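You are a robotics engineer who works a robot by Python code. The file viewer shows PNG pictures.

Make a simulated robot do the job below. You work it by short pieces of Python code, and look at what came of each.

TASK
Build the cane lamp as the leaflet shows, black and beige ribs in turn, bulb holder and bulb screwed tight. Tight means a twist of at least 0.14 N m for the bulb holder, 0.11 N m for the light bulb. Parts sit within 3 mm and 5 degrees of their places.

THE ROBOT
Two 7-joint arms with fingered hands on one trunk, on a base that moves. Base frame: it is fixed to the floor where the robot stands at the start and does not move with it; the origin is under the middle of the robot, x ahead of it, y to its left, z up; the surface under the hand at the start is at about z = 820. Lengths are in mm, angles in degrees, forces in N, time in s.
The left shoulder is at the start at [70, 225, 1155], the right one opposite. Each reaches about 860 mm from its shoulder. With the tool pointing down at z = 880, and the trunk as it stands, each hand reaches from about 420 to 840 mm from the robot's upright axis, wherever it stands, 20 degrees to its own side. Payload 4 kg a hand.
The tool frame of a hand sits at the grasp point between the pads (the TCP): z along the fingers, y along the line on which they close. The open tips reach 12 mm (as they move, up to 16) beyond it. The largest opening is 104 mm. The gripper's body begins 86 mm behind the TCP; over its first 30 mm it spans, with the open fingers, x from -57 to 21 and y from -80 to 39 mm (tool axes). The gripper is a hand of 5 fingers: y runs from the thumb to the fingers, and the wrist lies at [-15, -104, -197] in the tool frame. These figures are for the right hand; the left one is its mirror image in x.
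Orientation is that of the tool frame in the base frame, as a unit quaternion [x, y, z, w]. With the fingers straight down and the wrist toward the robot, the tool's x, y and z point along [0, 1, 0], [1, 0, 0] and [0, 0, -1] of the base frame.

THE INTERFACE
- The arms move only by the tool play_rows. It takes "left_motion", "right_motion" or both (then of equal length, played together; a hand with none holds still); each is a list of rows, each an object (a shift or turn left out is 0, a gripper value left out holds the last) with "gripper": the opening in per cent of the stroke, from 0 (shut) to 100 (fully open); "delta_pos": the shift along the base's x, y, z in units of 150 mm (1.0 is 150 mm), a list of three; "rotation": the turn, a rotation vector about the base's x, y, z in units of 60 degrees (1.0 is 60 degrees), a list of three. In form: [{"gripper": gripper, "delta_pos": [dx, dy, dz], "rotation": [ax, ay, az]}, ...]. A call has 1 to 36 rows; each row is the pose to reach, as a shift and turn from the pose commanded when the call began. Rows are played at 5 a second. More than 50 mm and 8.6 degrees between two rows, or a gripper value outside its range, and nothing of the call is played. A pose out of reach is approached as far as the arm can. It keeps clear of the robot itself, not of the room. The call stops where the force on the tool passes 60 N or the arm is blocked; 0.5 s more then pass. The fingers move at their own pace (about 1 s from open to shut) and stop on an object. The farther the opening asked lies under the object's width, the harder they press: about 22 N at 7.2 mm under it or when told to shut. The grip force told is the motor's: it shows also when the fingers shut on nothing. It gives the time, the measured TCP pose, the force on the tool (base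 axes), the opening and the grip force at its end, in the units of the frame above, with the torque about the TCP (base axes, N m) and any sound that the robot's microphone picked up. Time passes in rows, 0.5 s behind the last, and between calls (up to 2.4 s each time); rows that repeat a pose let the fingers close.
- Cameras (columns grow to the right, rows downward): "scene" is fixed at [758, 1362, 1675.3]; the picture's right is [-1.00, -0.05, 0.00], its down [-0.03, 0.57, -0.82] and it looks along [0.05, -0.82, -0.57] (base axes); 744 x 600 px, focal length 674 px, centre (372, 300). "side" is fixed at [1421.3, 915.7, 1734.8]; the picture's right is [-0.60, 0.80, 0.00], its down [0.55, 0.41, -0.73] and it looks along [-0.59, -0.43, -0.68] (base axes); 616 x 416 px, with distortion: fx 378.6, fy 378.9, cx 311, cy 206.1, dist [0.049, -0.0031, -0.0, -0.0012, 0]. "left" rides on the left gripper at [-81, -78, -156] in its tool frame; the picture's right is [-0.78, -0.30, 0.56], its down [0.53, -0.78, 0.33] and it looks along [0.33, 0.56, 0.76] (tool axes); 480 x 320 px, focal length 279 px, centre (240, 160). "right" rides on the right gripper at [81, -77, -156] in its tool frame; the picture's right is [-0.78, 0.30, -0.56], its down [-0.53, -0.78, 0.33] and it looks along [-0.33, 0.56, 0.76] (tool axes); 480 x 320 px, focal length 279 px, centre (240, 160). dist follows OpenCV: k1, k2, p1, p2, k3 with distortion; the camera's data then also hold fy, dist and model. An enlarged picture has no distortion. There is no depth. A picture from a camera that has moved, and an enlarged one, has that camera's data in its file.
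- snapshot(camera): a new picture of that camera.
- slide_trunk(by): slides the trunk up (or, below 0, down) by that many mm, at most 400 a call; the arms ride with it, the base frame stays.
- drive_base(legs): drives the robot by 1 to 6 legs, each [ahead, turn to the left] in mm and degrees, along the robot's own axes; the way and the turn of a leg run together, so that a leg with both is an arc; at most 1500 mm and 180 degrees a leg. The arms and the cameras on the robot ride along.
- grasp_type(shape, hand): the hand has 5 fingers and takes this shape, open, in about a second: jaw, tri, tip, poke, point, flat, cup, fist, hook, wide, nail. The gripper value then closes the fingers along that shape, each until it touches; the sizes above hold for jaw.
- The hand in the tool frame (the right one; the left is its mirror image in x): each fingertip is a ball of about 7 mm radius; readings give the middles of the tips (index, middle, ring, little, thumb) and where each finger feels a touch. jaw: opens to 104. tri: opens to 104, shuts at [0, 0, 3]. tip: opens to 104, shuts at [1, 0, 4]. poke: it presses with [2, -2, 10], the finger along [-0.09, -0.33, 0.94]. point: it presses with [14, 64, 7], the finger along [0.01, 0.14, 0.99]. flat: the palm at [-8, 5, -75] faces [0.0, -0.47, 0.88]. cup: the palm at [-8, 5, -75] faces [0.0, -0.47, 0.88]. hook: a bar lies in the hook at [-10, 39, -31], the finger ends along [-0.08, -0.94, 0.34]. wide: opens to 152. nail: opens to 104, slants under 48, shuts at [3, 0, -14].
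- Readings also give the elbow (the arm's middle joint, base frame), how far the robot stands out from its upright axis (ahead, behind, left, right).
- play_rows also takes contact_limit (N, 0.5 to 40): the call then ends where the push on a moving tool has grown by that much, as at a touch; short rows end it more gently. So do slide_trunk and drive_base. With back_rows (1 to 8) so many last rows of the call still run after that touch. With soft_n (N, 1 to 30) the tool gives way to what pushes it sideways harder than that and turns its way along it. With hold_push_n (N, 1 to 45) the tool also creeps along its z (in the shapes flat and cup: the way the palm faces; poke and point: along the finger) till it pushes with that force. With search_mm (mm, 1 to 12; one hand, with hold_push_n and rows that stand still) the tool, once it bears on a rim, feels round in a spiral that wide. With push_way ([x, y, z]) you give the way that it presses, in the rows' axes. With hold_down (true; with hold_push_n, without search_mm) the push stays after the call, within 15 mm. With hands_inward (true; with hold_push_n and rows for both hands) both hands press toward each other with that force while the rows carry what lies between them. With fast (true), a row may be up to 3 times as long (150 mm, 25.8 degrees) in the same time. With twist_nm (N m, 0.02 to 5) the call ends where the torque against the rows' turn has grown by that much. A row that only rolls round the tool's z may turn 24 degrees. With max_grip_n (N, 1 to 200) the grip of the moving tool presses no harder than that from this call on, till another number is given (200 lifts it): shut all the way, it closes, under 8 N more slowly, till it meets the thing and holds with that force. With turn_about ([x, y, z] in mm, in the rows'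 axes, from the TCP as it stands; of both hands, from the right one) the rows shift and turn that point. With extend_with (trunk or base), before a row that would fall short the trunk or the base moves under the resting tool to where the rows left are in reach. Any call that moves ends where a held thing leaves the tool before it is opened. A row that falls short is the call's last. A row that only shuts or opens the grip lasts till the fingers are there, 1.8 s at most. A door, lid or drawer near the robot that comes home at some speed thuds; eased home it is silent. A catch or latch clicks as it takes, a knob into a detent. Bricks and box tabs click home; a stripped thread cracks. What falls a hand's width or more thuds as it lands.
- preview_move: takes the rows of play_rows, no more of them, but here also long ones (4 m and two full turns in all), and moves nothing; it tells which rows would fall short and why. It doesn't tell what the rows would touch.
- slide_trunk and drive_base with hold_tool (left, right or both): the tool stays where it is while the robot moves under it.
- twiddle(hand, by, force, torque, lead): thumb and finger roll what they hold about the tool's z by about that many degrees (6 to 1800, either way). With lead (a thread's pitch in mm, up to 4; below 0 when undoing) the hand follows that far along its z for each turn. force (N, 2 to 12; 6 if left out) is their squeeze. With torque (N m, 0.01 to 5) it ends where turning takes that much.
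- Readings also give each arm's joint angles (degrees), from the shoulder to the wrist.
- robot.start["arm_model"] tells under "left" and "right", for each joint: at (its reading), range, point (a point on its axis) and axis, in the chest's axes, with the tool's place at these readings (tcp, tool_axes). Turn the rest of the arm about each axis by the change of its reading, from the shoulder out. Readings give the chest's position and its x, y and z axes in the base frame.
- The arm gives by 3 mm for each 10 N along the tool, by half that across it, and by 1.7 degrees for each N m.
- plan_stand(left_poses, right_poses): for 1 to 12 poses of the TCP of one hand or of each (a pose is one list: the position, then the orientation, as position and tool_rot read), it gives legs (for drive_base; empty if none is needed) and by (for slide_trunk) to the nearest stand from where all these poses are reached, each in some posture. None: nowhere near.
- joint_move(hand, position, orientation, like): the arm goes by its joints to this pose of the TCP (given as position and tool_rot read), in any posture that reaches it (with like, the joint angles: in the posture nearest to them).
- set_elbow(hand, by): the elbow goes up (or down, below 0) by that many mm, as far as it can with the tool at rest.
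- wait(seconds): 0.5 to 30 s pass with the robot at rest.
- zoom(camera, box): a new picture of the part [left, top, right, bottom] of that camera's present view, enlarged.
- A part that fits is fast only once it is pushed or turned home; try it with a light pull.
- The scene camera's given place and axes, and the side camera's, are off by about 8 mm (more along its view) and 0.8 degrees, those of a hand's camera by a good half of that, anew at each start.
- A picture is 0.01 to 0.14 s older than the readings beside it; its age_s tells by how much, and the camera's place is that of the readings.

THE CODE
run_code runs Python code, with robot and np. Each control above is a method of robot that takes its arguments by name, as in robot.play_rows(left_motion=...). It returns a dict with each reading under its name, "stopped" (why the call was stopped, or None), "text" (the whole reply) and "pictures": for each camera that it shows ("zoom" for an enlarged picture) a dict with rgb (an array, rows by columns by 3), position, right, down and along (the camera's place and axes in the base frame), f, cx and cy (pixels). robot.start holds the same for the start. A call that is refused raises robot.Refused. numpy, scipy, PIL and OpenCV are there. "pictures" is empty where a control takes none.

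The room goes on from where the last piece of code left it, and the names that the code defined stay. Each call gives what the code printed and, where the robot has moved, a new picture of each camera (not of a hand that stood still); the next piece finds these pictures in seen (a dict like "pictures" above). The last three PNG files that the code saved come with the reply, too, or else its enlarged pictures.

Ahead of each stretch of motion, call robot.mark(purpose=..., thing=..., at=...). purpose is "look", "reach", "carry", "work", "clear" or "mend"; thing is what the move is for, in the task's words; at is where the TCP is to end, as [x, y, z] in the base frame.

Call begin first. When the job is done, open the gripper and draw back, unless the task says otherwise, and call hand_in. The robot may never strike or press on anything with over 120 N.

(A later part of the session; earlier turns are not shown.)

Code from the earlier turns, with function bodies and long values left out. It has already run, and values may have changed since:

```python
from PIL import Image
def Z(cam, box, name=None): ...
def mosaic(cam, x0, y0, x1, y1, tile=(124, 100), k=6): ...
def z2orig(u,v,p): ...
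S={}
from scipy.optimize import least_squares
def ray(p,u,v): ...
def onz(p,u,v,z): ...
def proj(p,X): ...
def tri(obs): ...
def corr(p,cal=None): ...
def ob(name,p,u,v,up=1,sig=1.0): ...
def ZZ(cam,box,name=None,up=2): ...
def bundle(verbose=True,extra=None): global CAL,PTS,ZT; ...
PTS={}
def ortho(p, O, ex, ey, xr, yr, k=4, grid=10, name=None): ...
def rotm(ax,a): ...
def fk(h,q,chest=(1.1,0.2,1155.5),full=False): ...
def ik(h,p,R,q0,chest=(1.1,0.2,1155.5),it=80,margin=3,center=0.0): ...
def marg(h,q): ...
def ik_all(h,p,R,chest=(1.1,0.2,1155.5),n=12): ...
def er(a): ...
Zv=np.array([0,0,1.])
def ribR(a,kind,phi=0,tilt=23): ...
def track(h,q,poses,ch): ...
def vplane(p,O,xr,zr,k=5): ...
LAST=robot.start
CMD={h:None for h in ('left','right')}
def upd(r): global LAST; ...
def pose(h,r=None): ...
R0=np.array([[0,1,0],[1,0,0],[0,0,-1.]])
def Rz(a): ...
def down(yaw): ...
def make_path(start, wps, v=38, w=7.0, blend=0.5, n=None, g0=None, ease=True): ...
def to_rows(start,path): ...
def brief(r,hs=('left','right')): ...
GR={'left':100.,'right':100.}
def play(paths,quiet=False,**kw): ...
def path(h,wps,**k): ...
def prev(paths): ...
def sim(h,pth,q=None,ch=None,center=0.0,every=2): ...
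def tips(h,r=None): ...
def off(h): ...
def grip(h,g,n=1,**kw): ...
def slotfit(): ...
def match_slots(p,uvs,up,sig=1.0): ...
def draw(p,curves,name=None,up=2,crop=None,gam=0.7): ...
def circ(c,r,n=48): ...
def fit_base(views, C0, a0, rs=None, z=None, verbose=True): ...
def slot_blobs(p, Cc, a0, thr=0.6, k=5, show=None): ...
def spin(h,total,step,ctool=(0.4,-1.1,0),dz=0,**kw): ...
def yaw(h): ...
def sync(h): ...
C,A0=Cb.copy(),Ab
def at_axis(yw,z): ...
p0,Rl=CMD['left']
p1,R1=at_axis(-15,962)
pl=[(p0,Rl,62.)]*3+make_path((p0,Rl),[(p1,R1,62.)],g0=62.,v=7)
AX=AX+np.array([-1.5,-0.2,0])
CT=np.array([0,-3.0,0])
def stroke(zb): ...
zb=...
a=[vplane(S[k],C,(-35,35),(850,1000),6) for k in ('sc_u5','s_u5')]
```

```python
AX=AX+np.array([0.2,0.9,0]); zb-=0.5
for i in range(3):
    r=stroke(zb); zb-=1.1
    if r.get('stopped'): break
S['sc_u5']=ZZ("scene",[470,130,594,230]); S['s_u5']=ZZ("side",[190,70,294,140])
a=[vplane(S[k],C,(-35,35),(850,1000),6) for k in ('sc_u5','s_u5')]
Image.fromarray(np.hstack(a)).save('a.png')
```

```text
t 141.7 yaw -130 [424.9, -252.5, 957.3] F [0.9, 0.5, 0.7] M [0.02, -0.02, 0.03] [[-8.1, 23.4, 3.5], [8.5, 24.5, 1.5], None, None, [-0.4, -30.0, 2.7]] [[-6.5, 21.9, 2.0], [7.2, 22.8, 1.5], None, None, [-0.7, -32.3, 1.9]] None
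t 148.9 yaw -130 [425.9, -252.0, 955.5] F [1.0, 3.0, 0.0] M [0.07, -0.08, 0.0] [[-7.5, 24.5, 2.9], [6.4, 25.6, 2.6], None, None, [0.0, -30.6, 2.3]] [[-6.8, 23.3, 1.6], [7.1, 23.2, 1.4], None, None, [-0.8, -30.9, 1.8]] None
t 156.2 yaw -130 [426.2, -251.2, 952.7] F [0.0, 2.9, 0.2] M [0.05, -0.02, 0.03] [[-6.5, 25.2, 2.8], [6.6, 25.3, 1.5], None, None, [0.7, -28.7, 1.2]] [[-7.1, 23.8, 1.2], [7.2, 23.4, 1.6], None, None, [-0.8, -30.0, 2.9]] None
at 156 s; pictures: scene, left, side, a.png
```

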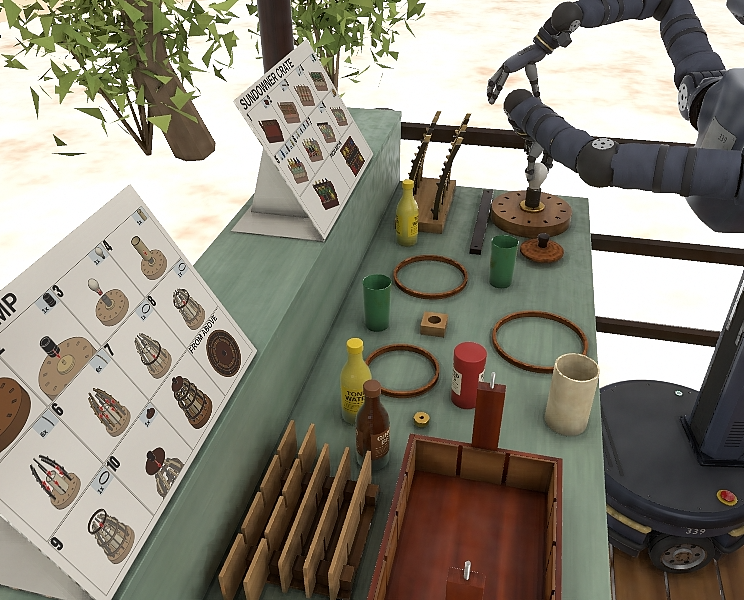

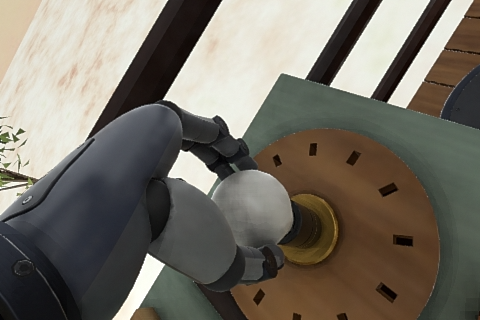

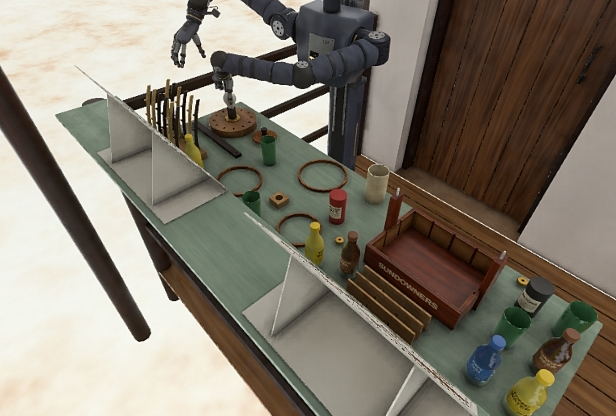

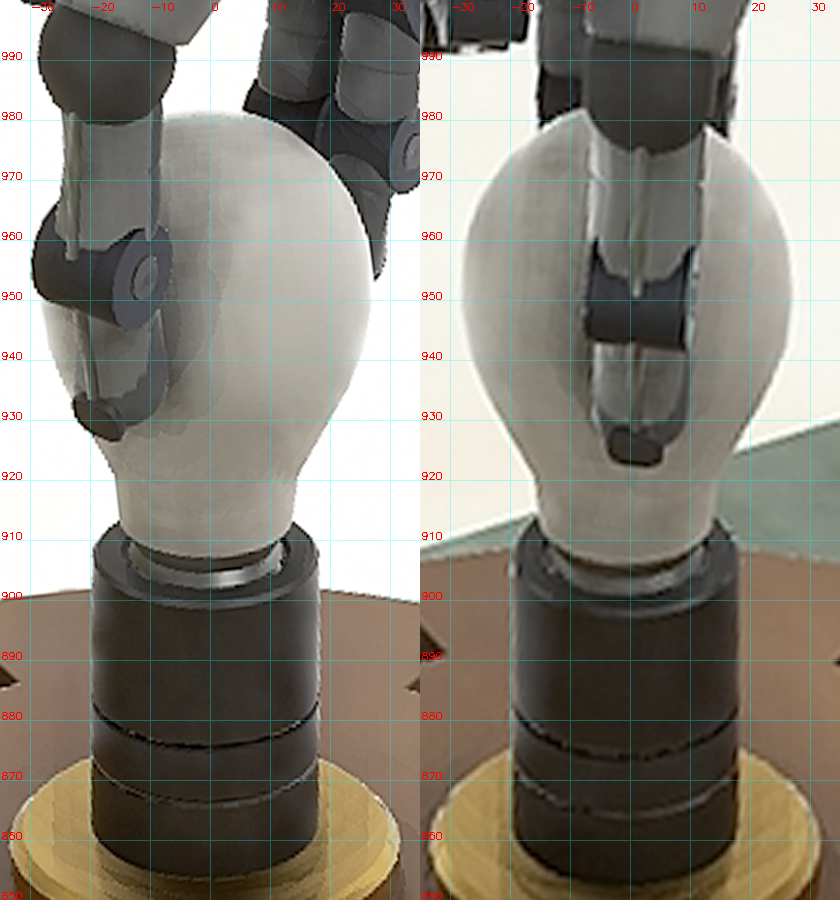

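```python
def stroke(zb,step=8.0):
    p0,Rl=CMD['left']; y0=np.degrees(np.arctan2(Rl[1,1],Rl[0,1]))
    pl=[(p0,Rl,63.)]
    p,R=at_axis(y0+7,zb); pl.append((p,R,63.))
    for yw in np.linspace(y0+7,-17,9)[1:]:
        p,R=at_axis(yw,zb); pl.append((p,R,63.))
    r=play({'left':pl},quiet=True)
    if r.get('stopped'): brief(r,['left']); return r
    r=grip('left',0,1,max_grip_n=6,quiet=True); t0=r.get('left_touch')
    r=spin('left',-113,step,ctool=CT,dz=-1.1,twist_nm=0.08,quiet=True)
    print('t',r['time'],'yaw %.0f'%yaw('left'),r['left_position'],'F',r['left_wrist_force'],'M',r['left_moment'],t0,r.get('left_touch'),r['stopped'])
    if 'sound' in r['text']: print(r['text'])
    return r
def collar():
    p=ZZ("scene",[470,130,594,230]); S['sc_u5']=p
    im=ortho(p,C*[1,1,0],[-0.98,0.198,0],Zv,(-4,4),(890,920),10,grid=0).mean((1,2))
    return 920-np.argmax(im<0.75*im[:20].mean())/10
print(collar())
for i in range(3):
    r=stroke(zb); zb-=1.1; print(collar())
    if r.get('stopped'): break
S['s_u5']=ZZ("side",[190,70,294,140])
a=[vplane(S[k],C,(-35,35),(850,1000),6) for k in ('sc_u5','s_u5')]
Image.fromarray(np.hstack(a)).save('a.png')
```

```text
907.2
t 164.3 yaw -130 [426.9, -252.2, 952.7] F [0.4, 4.2, 0.6] M [0.04, -0.04, 0.03] [[-8.2, 25.0, 2.0], [7.0, 25.3, 1.8], None, None, [1.7, -29.0, 1.7]] [[-7.5, 23.5, 2.9], [7.5, 24.3, 1.9], None, None, [0.4, -31.0, 2.3]] None
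906.2
t 172.4 yaw -130 [426.7, -252.4, 952.0] F [1.1, 4.1, -0.4] M [0.02, -0.03, 0.05] [[-6.7, 25.3, 2.8], [7.2, 25.6, 2.1], None, None, [-0.8, -29.2, 3.0]] [[-7.8, 23.1, 2.0], [7.3, 23.9, 1.5], None, None, [-1.1, -29.9, 2.2]] None
905.1
t 179.7 yaw -80 [425.5, -253.5, 951.3] F [-2.2, 1.3, 0.0] M [0.02, 0.0, 0.03] [[-8.3, 25.0, 2.6], [6.9, 25.3, 2.0], None, None, [0.4, -29.4, 2.1]] [[-7.4, 23.6, 2.7], [8.5, 24.9, 2.0], None, None, [0.0, -30.3, 1.9]] stopped in row 9 (left hand): the torque grew by the amount asked; the commanded pose is now the measured one
904.5
at 180 s; pictures: scene, left, side, a.png
```

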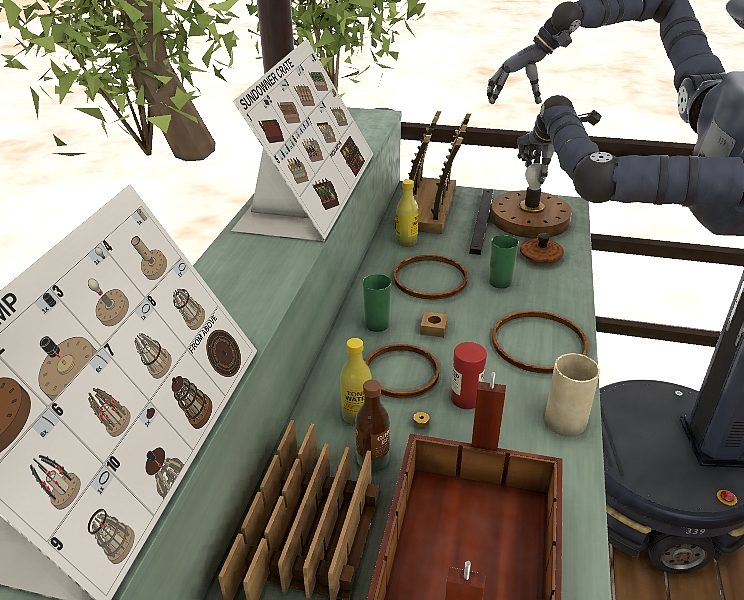

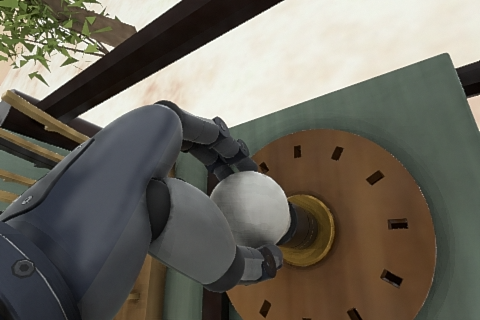

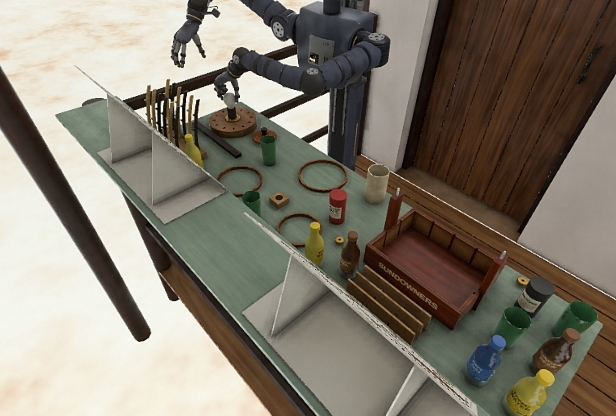

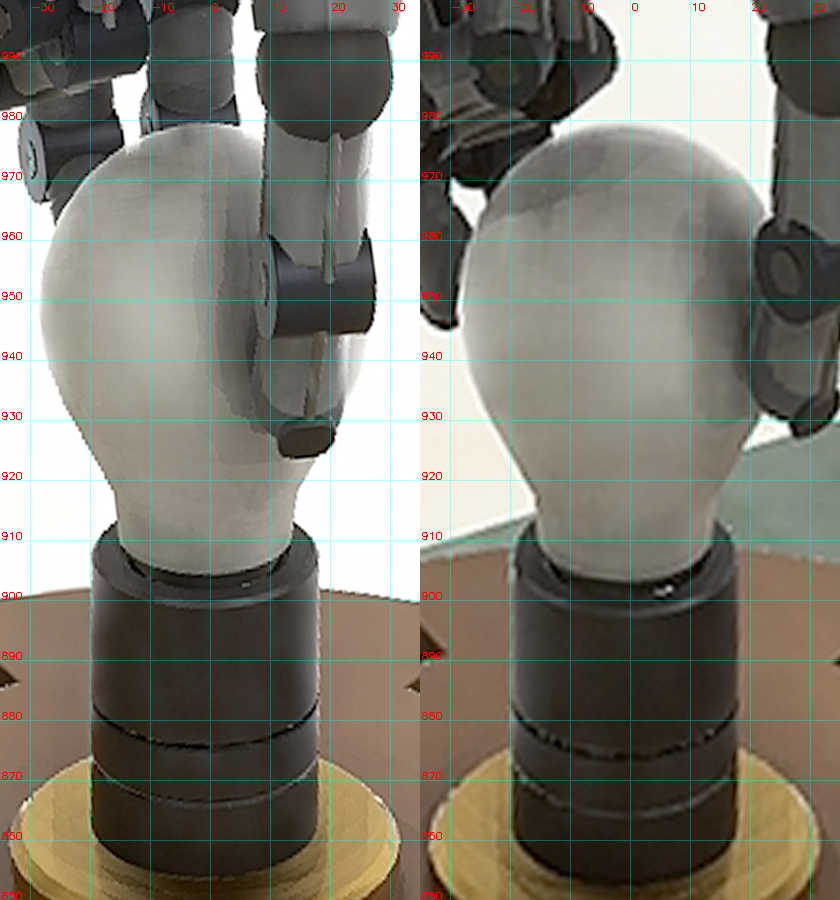

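```python
r=grip('left',0,1,max_grip_n=11)
r=spin('left',-25,0.7,ctool=CT,twist_nm=0.13); print(yaw('left'),collar())
```

```text
t180.1 left [ 425.6 -253.3  951.3] err [0.1 0.2 0. ] [ 0.   -0.    0.11] F [-1.9, 1.8, 0.5] M [0.02, 0.0, 0.06] w 47.3 gf 11.3 q [ 85  -8 -86  81  78 -58  10] elb [ 391  160 1130]
    left_mean force: [-1.67, 1.37, -0.22]
    left_touch: [[-8.0, 22.9, 2.0], [8.3, 25.0, 2.0], -, -, [-0.8, -30.1, 2.0]]
    right_mean force: [-0.35, -0.16, 0.24]
    left joints allow a turn about the tool's z of: [50.0, -60.0]
STOPPED: stopped in row 11 (left hand): the torque grew by the amount asked; the commanded pose is now the measured one
t183.8 left [ 425.8 -252.1  948.2] err [0. 0. 0.] [0. 0. 0.] F [-2.5, 1.4, 0.0] M [-0.03, 0.0, 0.18] w 46.6 gf 10.9 q [ 86  -8 -87  78  84 -56   2] elb [ 390  158 1134]
    left_touch: [[-7.7, 22.9, 1.7], [8.1, 24.7, 2.1], -, -, [0.9, -30.6, 1.1]]
    left joints allow a turn about the tool's z of: [40.0, -70.0]
    stopped in row 11 (left hand): the torque grew by the amount asked; the commanded pose is now the measured one
-85.18621345895535 904.4
at 184 s; pictures: scene, left, side, 168_zoom.png
```

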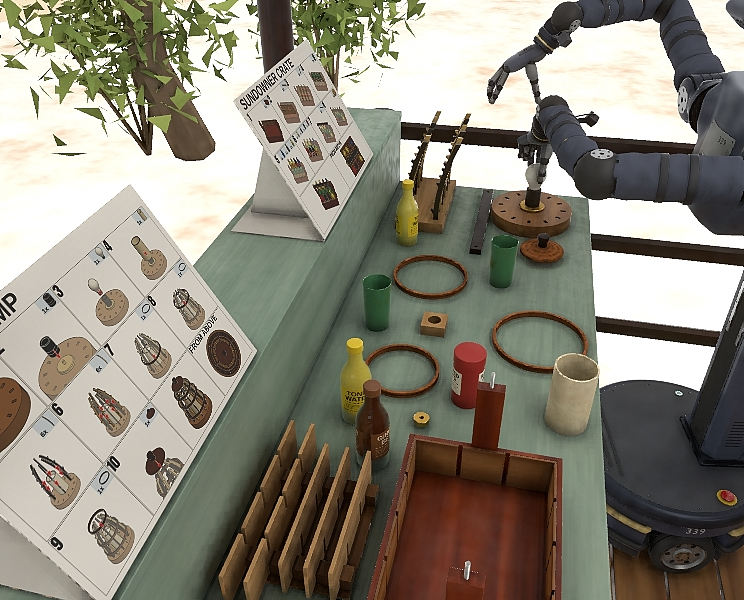

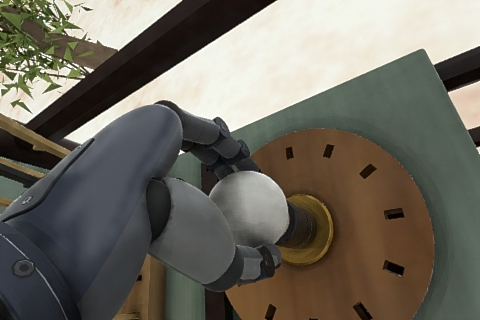

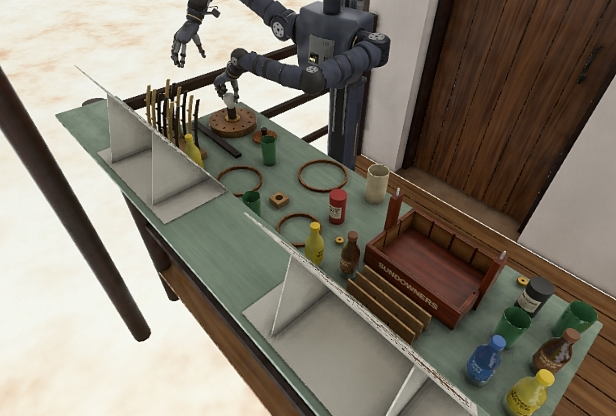

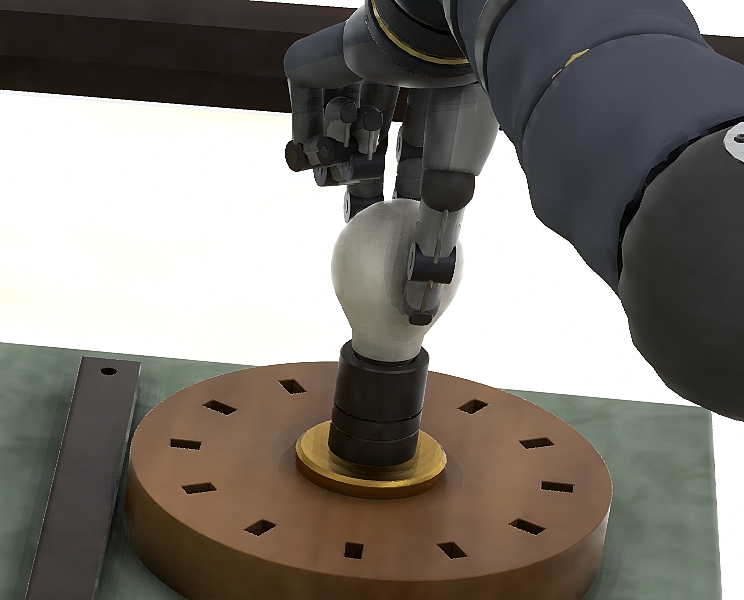

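```python
robot.mark(purpose='clear',thing='light bulb',at=[426,-252,1020])
sync('left'); GR['left']=47.
p0,Rl=CMD['left']; TB=PTS['tubetop'].copy(); print(TB)
r=play({'left':[(p0,Rl,75.)]},quiet=True)
robot.mark(purpose='reach',thing='tube shade',at=[469,498,929])
pl=path('left',[(p0+Zv*75,None,80),([TB[0],TB[1]-60,1025],down(0),100),([TB[0],TB[1],990],None,100)],blend=0.45,v=42)
r=play({'left':pl})
S['l_t1']=ZZ("left",[160,80,480,320],'a.png',2)
S['sc_t1']=ZZ("scene",[510,310,634,410],'b.png',1)
S['s_t1']=ZZ("side",[326,135,430,205],'c.png',2)
```

```text
[468.01 498.09 942.1 ]
t190.1 left [468.2 498.6 992. ] err [0.19 0.51 2.  ] [-0.24  0.08 -0.32] F [-0.3, -0.1, -0.4] M [-0.01, 0.02, 0.0] w 102.5 gf 0.2 q [ 94  96 -88 107  84 -60  13] elb [  57  555 1155]
    left joints allow a turn about the tool's z of: [170.0, -170.0]
at 190 s; pictures: scene, left, side, a.png, b.png, c.png
```

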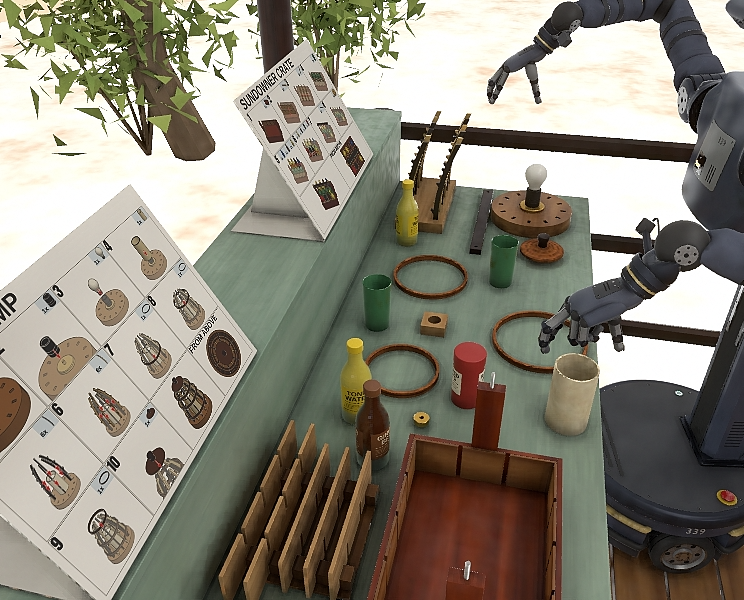

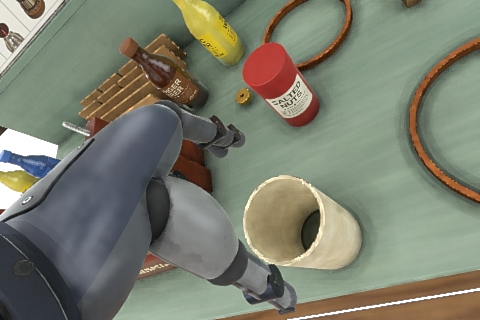

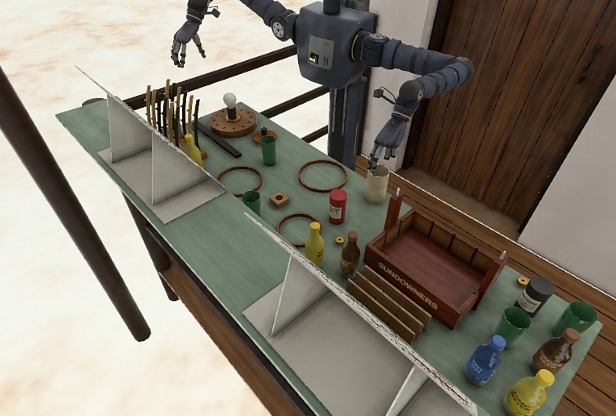

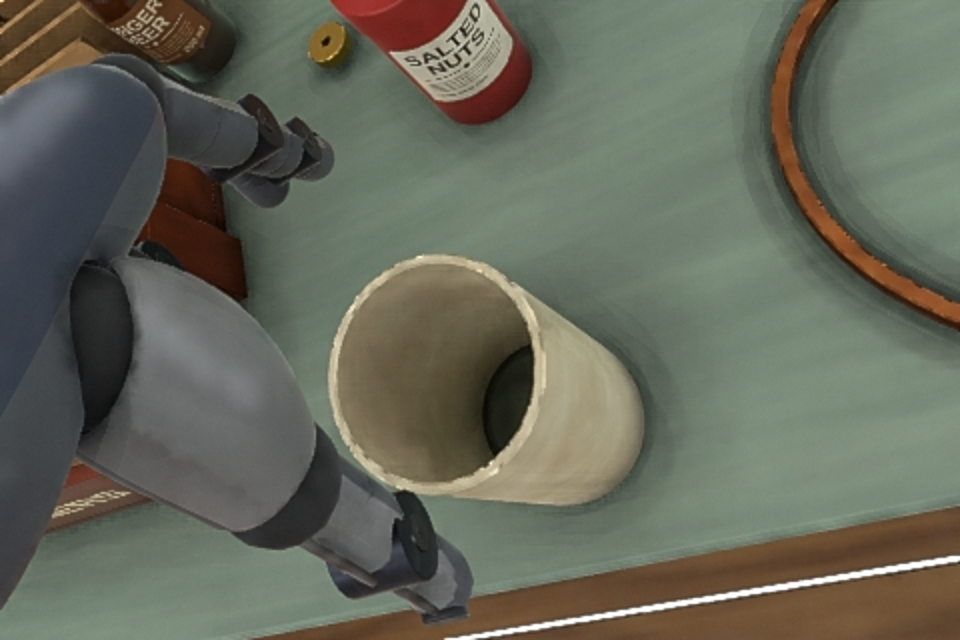

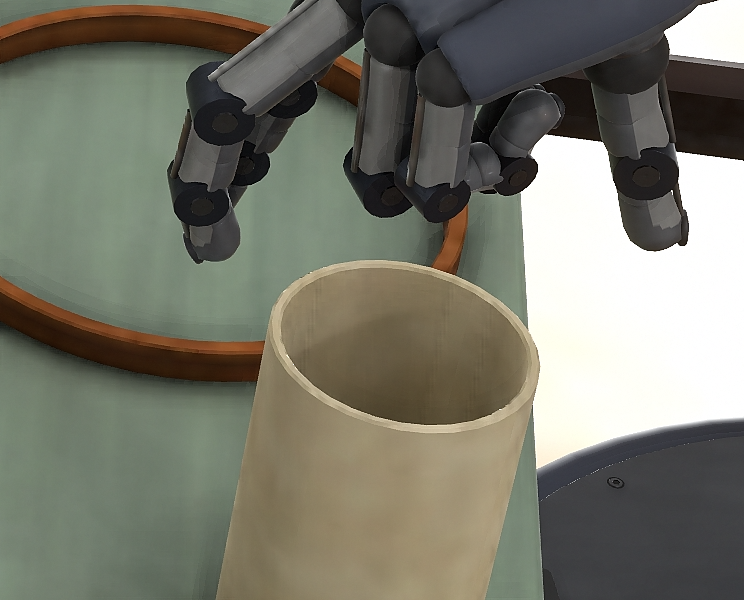

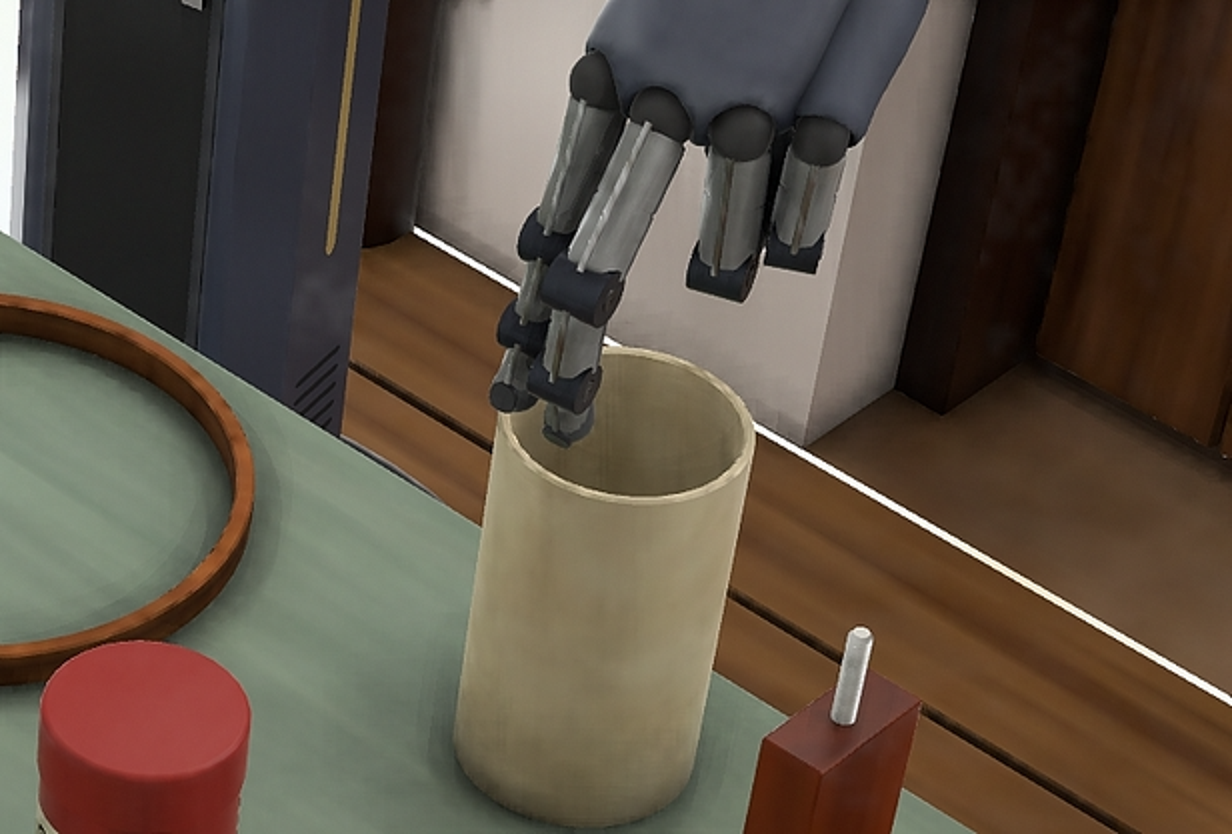

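```python
c=corr(S['l_t1']); pts=np.array([onz(c,u/2,v/2,942.3) for u,v in [(436,254),(330,378),(380,480),(445,497),(547,368),(520,283),(357,295),(508,462)]])
s=least_squares(lambda x:np.linalg.norm(pts[:,:2]-x[:2],axis=1)-x[2],[468,498,36]); print(s.x,s.fun)
print(tri([(corr(S['sc_t1']),405,346),(corr(S['s_t1']),313,212)]))
Npts=np.array([PTS['N%d'%i] for i in range(6)]);Fpts=np.array([PTS['F%d'%i] for i in range(6)])
d=(Npts[0]-Npts[5])+(Fpts[0]-Fpts[5]); ARK=np.degrees(np.arctan2(-d[0],d[1])); print(ARK,Npts,Fpts)
def E(a): a=np.radians(a); return np.array([np.cos(a),np.sin(a),0])
def ribRw(aw,phi=0,tilt=22):
    t=np.radians(tilt); n=np.cos(t)*E(aw)+np.sin(t)*Zv; d=np.sin(t)*E(aw)-np.cos(t)*Zv
    return np.stack([np.cross(n,d),n,d],1)@rotm([0,1,0],np.radians(phi))
def track2(h,q,poses,ch):
    out=[]
    for p,R in poses:
        q,e=ik(h,p,R,q,ch,it=20,center=0.2)
        if e>1.5: q,e=ik(h,p,R,q,ch,it=50,center=0.0)
        if e>1.5: break
        out.append(q)
    return out
qr=np.array(LAST['right_joint angles'])
for dz in (150,220,285):
  ch=(0,0,1155+dz)
  for phi in (0,-20):
    p0=pose('right')[0]+Zv*dz
    pth=make_path((p0,R0),[(Npts[2],ribRw(ARK,phi))])
    q=track2('right',qr,[(x[0],x[1]) for x in pth],ch)[-1]
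    print('dz',dz,'phi',phi,np.round(q).astype(int))
    for a in (-90,-60,0,90,150,180,210,240):
        n=max(10,abs(a)//7)
        poses=[(Npts[2]+Zv*30+(C+E(A0+a*k/n)*38+Zv*205-Npts[2]-Zv*30)*min(1,2*k/n),ribRw(A0+a*k/n,phi)) for k in range(n+1)]
        o=track2('right',q,poses,ch)
        if len(o)<len(poses): print('    ',a,'fails at',int(a*len(o)/n))
        else:
            P=fk('right',o[-1],ch,True)[2]
            print('    ',a,np.round(o[-1]).astype(int),'m %d'%marg('right',o[-1]),'maxstep %d'%np.abs(np.diff(o,axis=0)).max(),'elb',np.round(P[3]),'wr',np.round(P[5]))
```

```text
[468.17 497.91  37.14] [-0.54 -0.48  0.21  0.61 -0.54  0.95  0.36 -0.57]
(array([467.39, 497.58, 941.71]), [array([ 0.5, -1.1]), array([0.1, 0.6])])
-10.329899026792852 [[ 637.14 -179.67 1055.18]
 [ 628.61 -224.17 1055.04]
 [ 620.6  -267.25 1055.12]
 [ 613.11 -311.01 1055.14]
 [ 605.47 -353.91 1055.1 ]
 [ 597.36 -397.13 1055.22]] [[ 715.39 -195.02 1055.29]
 [ 707.66 -238.26 1055.27]
 [ 699.52 -281.61 1055.16]
 [ 691.65 -325.07 1055.13]
 [ 684.09 -368.18 1055.31]
 [ 676.11 -411.37 1055.3 ]]
dz 150 phi 0 [-63 139  32 111  19 -53 123]
     -90 fails at -30
     -60 fails at -30
     0 fails at 0
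     90 [-49 119  16 112   9  34  63] m 16 maxstep 9 elb [ 209. -509. 1400.] wr [ 413. -384. 1203.]
     150 [-63 144  24  88  -4  83  42] m 3 maxstep 8 elb [ 320. -412. 1412.] wr [ 535. -330. 1203.]
     180 fails at 151
     210 fails at 154
     240 fails at 155
dz 150 phi -20 [-61 142  38 113  35 -68 103]
     -90 fails at 0
     -60 fails at 0
     0 fails at 0
     90 fails at 0
     150 fails at 0
     180 fails at 0
     210 fails at 0
     240 fails at 0
dz 220 phi 0 [-60 133  30 114  20 -48 117]
     -90 fails at 0
     -60 fails at 0
     0 fails at 0
     90 fails at 0
     150 fails at 0
     180 fails at 0
     210 fails at 0
     240 fails at 0
dz 220 phi -20 [-63 143  32 113  31 -64 109]
     -90 fails at 0
     -60 fails at 0
     0 fails at 0
     90 fails at 0
     150 fails at 0
     180 fails at 0
     210 fails at 0
     240 fails at 0
dz 285 phi 0 [-62 132  28 114  17 -46 118]
     -90 fails at 0
     -60 fails at 0
     0 fails at 0
     90 fails at 0
     150 fails at 0
     180 fails at 0
     210 fails at 0
     240 fails at 0
dz 285 phi -20 [-63 143  28 113  28 -60 114]
     -90 fails at 0
     -60 fails at 0
     0 fails at 0
     90 fails at 0
     150 fails at 0
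     180 fails at 0
     210 fails at 0
     240 fails at 0
at 190 s; pictures: none, as the robot has not moved
```

```python
for dz in (150,220,285):
  ch=(0,0,1155+dz)
  for phi in (0,-20):
    q,e=ik('right',Npts[2]+Zv*30,ribRw(ARK,phi),[45,45,-60,105,0,-65,75],ch,center=0.3)
    print('dz',dz,'phi',phi,np.round(q).astype(int),'F5',[np.round(x).astype(int) for x in ik('right',Fpts[5],ribRw(ARK,phi),q,ch,center=0.3)])
    for a in (-120,-90,-60,0,90,150,180,210,240,270):
        n=max(10,abs(a)//7)
        poses=[(Npts[2]+Zv*30+(C+E(A0+a*k/n)*38+Zv*205-Npts[2]-Zv*30)*min(1,2*k/n),ribRw(A0+a*k/n,phi)) for k in range(n+1)]
        o=track2('right',q,poses,ch)
        if len(o)<len(poses): print('    ',a,'fails at',int(a*len(o)/n))
        else:
            P=fk('right',o[-1],ch,True)[2]
            print('    ',a,np.round(o[-1]).astype(int),'m %d'%marg('right',o[-1]),'maxstep %d'%np.abs(np.diff(o,axis=0)).max(),'elb',np.round(P[3]),'wr',np.round(P[5]))
```

```text
dz 150 phi 0 [ 53  53 -57 113  18 -71  67] F5 [array([ 50,  60, -54,  90,  29, -45,  52]), np.int64(0)]
     -120 fails at -70
     -90 fails at -75
     -60 [ 108   31 -132  124   68 -112  164] m 3 maxstep 56 elb [ 350. -382. 1381.] wr [ 373. -129. 1203.]
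     0 fails at 0
     90 [ 33  73 -42 112 124 -51 -65] m 32 maxstep 31 elb [ 143. -536. 1220.] wr [ 413. -384. 1203.]
     150 [  60   52  -64   88  130 -104  -98] m 10 maxstep 21 elb [ 261. -475. 1204.] wr [ 535. -330. 1203.]
     180 [  86   45 -101   84  135 -112 -124] m 3 maxstep 21 elb [ 318. -443. 1282.] wr [ 560. -265. 1203.]
     210 [ 103   32 -128   87  132 -112 -152] m 3 maxstep 20 elb [ 355. -385. 1356.] wr [ 549. -197. 1203.]
     240 [ 107   26 -133   97  116 -112 -169] m 3 maxstep 20 elb [ 364. -355. 1381.] wr [ 506. -143. 1203.]
     270 fails at 248
dz 150 phi -20 [ 59  43 -66 109   8 -92  60] F5 [array([ 55,  53, -60,  91,  12, -65,  53]), np.int64(0)]
     -120 [ 110   23 -144   85  131 -110  169] m 3 maxstep 39 elb [ 367. -341. 1393.] wr [ 556. -192. 1197.]
     -90 [ 110   21 -139   96  110 -110  159] m 4 maxstep 29 elb [ 370. -328. 1398.] wr [ 508. -136. 1197.]
     -60 [ 111   22 -137  110   87 -109  149] m 5 maxstep 39 elb [ 367. -333. 1401.] wr [ 439. -111. 1197.]
     0 [  32   46  -53  137   -9 -110   58] m 4 maxstep 6 elb [ 209. -451. 1108.] wr [ 312. -171. 1197.]
     90 fails at 45
     150 [  38   56  -37   96  127  -97 -106] m 17 maxstep 35 elb [ 200. -493. 1163.] wr [ 487. -379. 1197.]
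     180 [  69   53  -77   86  135 -111 -130] m 3 maxstep 32 elb [ 270. -477. 1231.] wr [ 543. -332. 1197.]
     210 [ 101   37 -129   82  141 -112 -166] m 3 maxstep 29 elb [ 339. -412. 1345.] wr [ 568. -263. 1197.]
     240 fails at 218
     270 fails at 220
dz 220 phi 0 [ 42  50 -55 108   8 -65  69] F5 [array([ 42,  56, -52,  85,  20, -39,  56]), np.int64(0)]
     -120 fails at -91
     -90 [  13  -20   -3  105  -86 -111   70] m 3 maxstep 18 elb [ 157. -112. 1077.] wr [ 441. -118. 1203.]
     -60 [  3 -10 -12 119 -69 -98  57] m 13 maxstep 15 elb [ 104. -165. 1052.] wr [ 373. -129. 1203.]
     0 [ 12  58 -44 135  -9 -77  77] m 9 maxstep 6 elb [ 124. -497. 1195.] wr [ 294. -237. 1203.]
     90 [ 28  69 -46 106 124 -48 -74] m 37 maxstep 46 elb [ 144. -527. 1264.] wr [ 413. -384. 1203.]
     150 [  54   49  -65   83  124 -102 -105] m 13 maxstep 33 elb [ 258. -464. 1247.] wr [ 535. -330. 1203.]
     180 [  74   42  -95   78  126 -111 -128] m 4 maxstep 34 elb [ 317. -432. 1302.] wr [ 560. -265. 1203.]
     210 [  88   32 -119   82  122 -112 -151] m 3 maxstep 32 elb [ 358. -386. 1358.] wr [ 549. -197. 1203.]
     240 [  94   27 -127   91  107 -112 -167] m 3 maxstep 31 elb [ 372. -359. 1382.] wr [ 506. -143. 1203.]
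     270 fails at 248
dz 220 phi -20 [ 45  39 -58 104  -3 -86  59] F5 [array([ 43,  48, -52,  86,   2, -60,  54]), np.int64(0)]
     -120 fails at -77
     -90 fails at -82
     -60 [  12  -16   -7  104  -82 -106   46] m 7 maxstep 18 elb [ 156. -133. 1069.] wr [ 439. -111. 1197.]
     0 [ -4  14 -20 130 -36 -82  27] m 13 maxstep 9 elb [  68. -299. 1053.] wr [ 312. -171. 1197.]
     90 [  95   77 -133  119    2   11   42] m 14 maxstep 49 elb [ 159. -543. 1370.] wr [ 347. -367. 1197.]
     150 [ 59  62 -79  90 -42  82  54] m 32 maxstep 43 elb [ 220. -507. 1290.] wr [ 487. -379. 1197.]
     180 [ 74  50 -97  80 -44 103  37] m 12 maxstep 43 elb [ 287. -466. 1310.] wr [ 543. -331. 1197.]
     210 [  87   37 -118   76  -49  112   14] m 3 maxstep 44 elb [ 342. -411. 1350.] wr [ 568. -263. 1197.]
     240 [  94   27 -131   80  -60  112   -6] m 3 maxstep 50 elb [ 372. -359. 1384.] wr [ 555. -191. 1197.]
     270 fails at 220
dz 285 phi 0 [ 35  47 -54 102   0 -59  72] F5 [array([ 37,  51, -51,  77,  12, -32,  60]), np.int64(0)]
     -120 fails at -98
     -90 [   9  -18   -2   97  -80 -109   82] m 5 maxstep 12 elb [ 139. -123. 1133.] wr [ 441. -118. 1203.]
     -60 [ -1  -6 -13 111 -66 -94  69] m 16 maxstep 11 elb [  81. -183. 1112.] wr [ 373. -129. 1203.]
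     0 [  2  51 -40 126 -19 -68  77] m 18 maxstep 5 elb [  94. -473. 1223.] wr [ 294. -237. 1203.]
     90 [ 63  68 -99  99 -27  35  77] m 45 maxstep 24 elb [ 194. -524. 1372.] wr [ 413. -384. 1203.]
     150 [ 63  47 -89  75 -49  92  61] m 23 maxstep 24 elb [ 281. -454. 1331.] wr [ 535. -330. 1203.]
     180 [  74   37 -107   70  -52  104   42] m 11 maxstep 27 elb [ 332. -408. 1358.] wr [ 560. -265. 1203.]
     210 [  81   29 -120   74  -62  108   25] m 7 maxstep 29 elb [ 362. -368. 1383.] wr [ 549. -197. 1203.]
     240 [  85   24 -128   84  -77  107   11] m 7 maxstep 27 elb [ 377. -342. 1403.] wr [ 506. -143. 1203.]
     270 [  88   22 -133   97  -97  106    1] m 9 maxstep 25 elb [ 381. -334. 1418.] wr [ 441. -118. 1203.]
dz 285 phi -20 [ 37  36 -56  97 -11 -79  61] F5 [array([ 37,  42, -49,  78,  -6, -53,  57]), np.int64(0)]
     -120 fails at -84
     -90 fails at -82
     -60 [   9  -13   -7   96  -77 -103   57] m 9 maxstep 12 elb [ 138. -146. 1126.] wr [ 439. -111. 1197.]
     0 [ -6  20 -25 122 -39 -75  41] m 22 maxstep 7 elb [  53. -328. 1127.] wr [ 312. -171. 1197.]
     90 [ 50  74 -91 111 -13  13  47] m 32 maxstep 14 elb [ 153. -537. 1369.] wr [ 347. -367. 1197.]
     150 [ 52  57 -79  83 -45  81  47] m 33 maxstep 16 elb [ 227. -491. 1324.] wr [ 487. -379. 1197.]
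     180 [ 67  46 -97  72 -48 100  30] m 14 maxstep 14 elb [ 294. -447. 1342.] wr [ 543. -331. 1197.]
     210 [  77   34 -116   67  -54  109    9] m 5 maxstep 16 elb [ 345. -394. 1370.] wr [ 568. -263. 1197.]
     240 [  83   25 -126   71  -68  111   -8] m 3 maxstep 18 elb [ 371. -351. 1390.] wr [ 555. -191. 1197.]
     270 [  86   21 -132   82  -85  109  -19] m 6 maxstep 18 elb [ 383. -327. 1407.] wr [ 508. -136. 1197.]
at 190 s; pictures: none, as the robot has not moved
```

```python
sync('left')
Rl=down(0); tg=np.array([467.9,497.9,930.])+Rl@np.array([0,1.5,0])
r=play({'left':path('left',[(tg+Zv*30,Rl),(tg,Rl)],v=22,blend=0.3)})
r=grip('left',0,1,max_grip_n=10)
S['l_t2']=ZZ("left",[160,120,400,300],'a.png',2)
```

```text
t191.4 left [468.4 497.5 929.3] err [-1.  -0.4 -0.7] [0.32 0.   0.32] F [0.9, -0.2, 0.5] M [0.02, 0.0, 0.0] w 102.5 gf 0.0 q [ 88  95 -93 107  78 -49  16] elb [  61  555 1156]
    left joints allow a turn about the tool's z of: [170.0, -160.0]
t193.5 left [468.4 497.4 929.2] err [-1.  -0.5 -0.8] [0.32 0.   0.32] F [0.1, -0.6, 0.5] M [0.04, 0.0, -0.03] w 73.6 gf 10.2 q [ 88  95 -93 107  78 -49  16] elb [  61  555 1156]
    left_mean force: [-0.12, 0.1, -0.17]
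    left_touch: [[-7.8, 37.6, -14.6], [8.6, 37.7, 3.8], -, -, [1.1, -32.5, 2.7]]
    right_mean force: [-0.01, 0.11, 0.07]
    left joints allow a turn about the tool's z of: [170.0, -160.0]
at 194 s; pictures: scene, left, side, a.png
```

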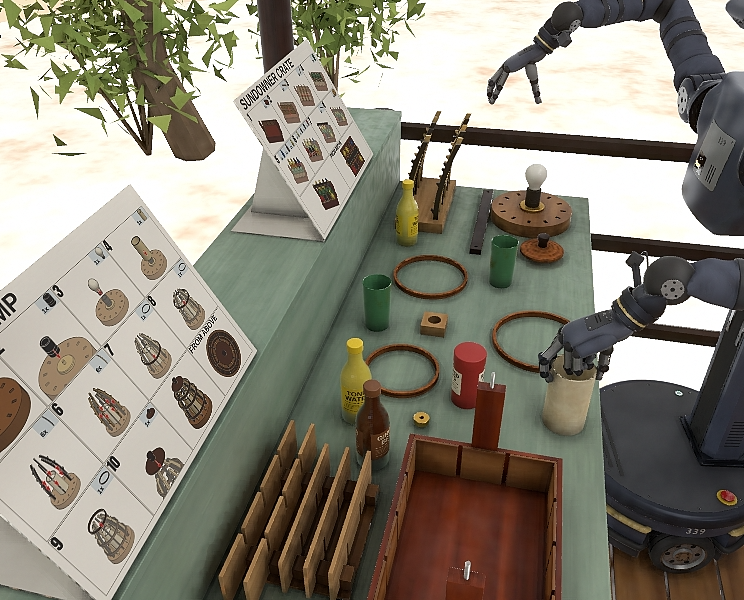

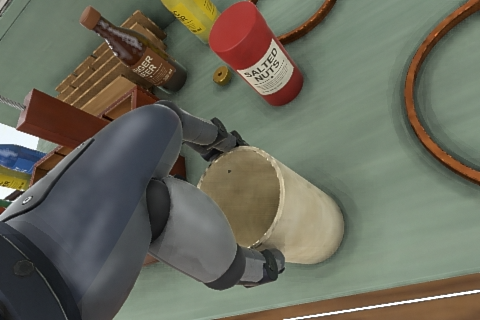

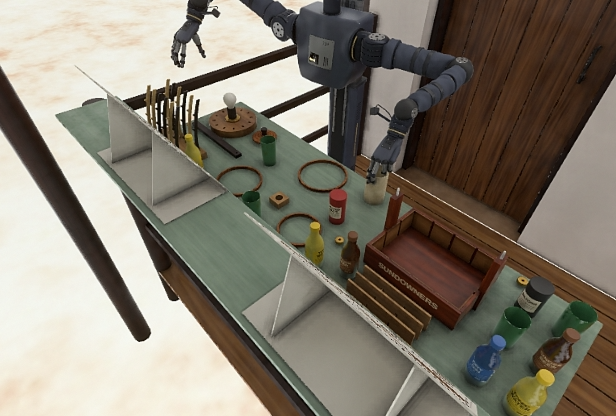

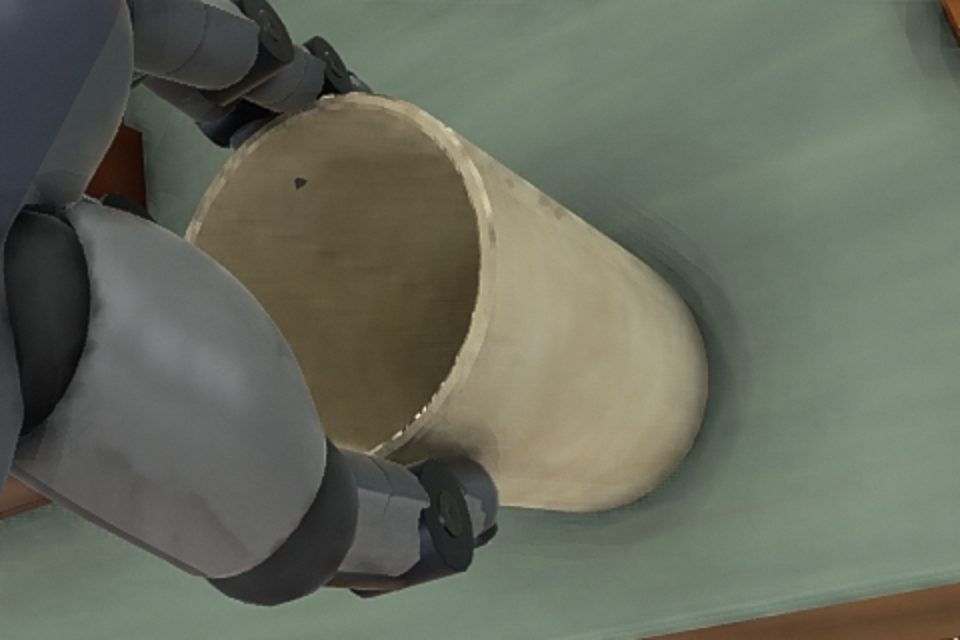

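```python
robot.mark(purpose='carry',thing='tube shade',at=[428,-251,963])
r=upd(robot.slide_trunk(by=272)); sync('left'); sync('right'); brief(r); print(r['chest position'],r['trunk travel left (down, up)'])
Rl=down(-55); tg=np.array([428.0,-250.5,1100])-Rl@np.array([0,3,0])
pl=path('left',[(tg+[5,50,35],Rl),(tg,Rl)],blend=0.45,v=40)
prev({'left':pl})
r=play({'left':pl})
S['sc_t3']=ZZ("scene",[465,100,630,235],'b.png',1); S['s_t3']=ZZ("side",[165,50,300,140],'c.png',2); S['l_t3']=ZZ("left",[160,110,440,320],'a.png',2)
```

```text
t197.4 left [ 470.3  497.2 1200. ] err [0. 0. 0.] [0. 0. 0.] F [0.3, -0.1, -0.5] M [-0.02, -0.01, 0.0] w 72.1 gf 10.2 q [ 90  95 -95 107  78 -49  16] elb [  59  556 1427]
t197.4 right [ 485.3 -368.3 1371.3] err [0. 0. 0.] [0. 0. 0.] F [-0.2, 0.5, -0.4] M [0.01, -0.01, -0.05] w 103.6 gf 0.1 q [ -5 115  16 115  96 -56  36] elb [ 102 -522 1572]
    left_touch: [-, [7.2, 37.0, 3.2], -, -, [2.5, -32.9, 2.8]]
[0.7, -0.0, 1427.7] [-923.0, 17.0]
every row is in reach
left fingertips at the last pose, as now bent (base frame): [[446.0, -291.0, 1096.0], [457.0, -278.0, 1098.0], [443.0, -230.0, 1168.0], [453.0, -223.0, 1173.0], [405.0, -216.0, 1099.0]]
t202.3 left [ 426.3 -248.3 1102.2] err [ 0.02 -0.26  2.2 ] [ 0.14 -0.07 -0.09] F [0.4, 0.0, -1.3] M [0.03, 0.05, -0.01] w 71.2 gf 10.3 q [ 70  -9 -93  83  45 -59  45] elb [ 374  156 1323]
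    left_touch: [[-6.3, 37.5, -15.5], [7.9, 37.9, 4.2], -, -, [1.8, -31.6, 3.0]]
    left joints allow a turn about the tool's z of: [70.0, -40.0]
at 202 s; pictures: scene, right, left, side, b.png, c.png, a.png
```

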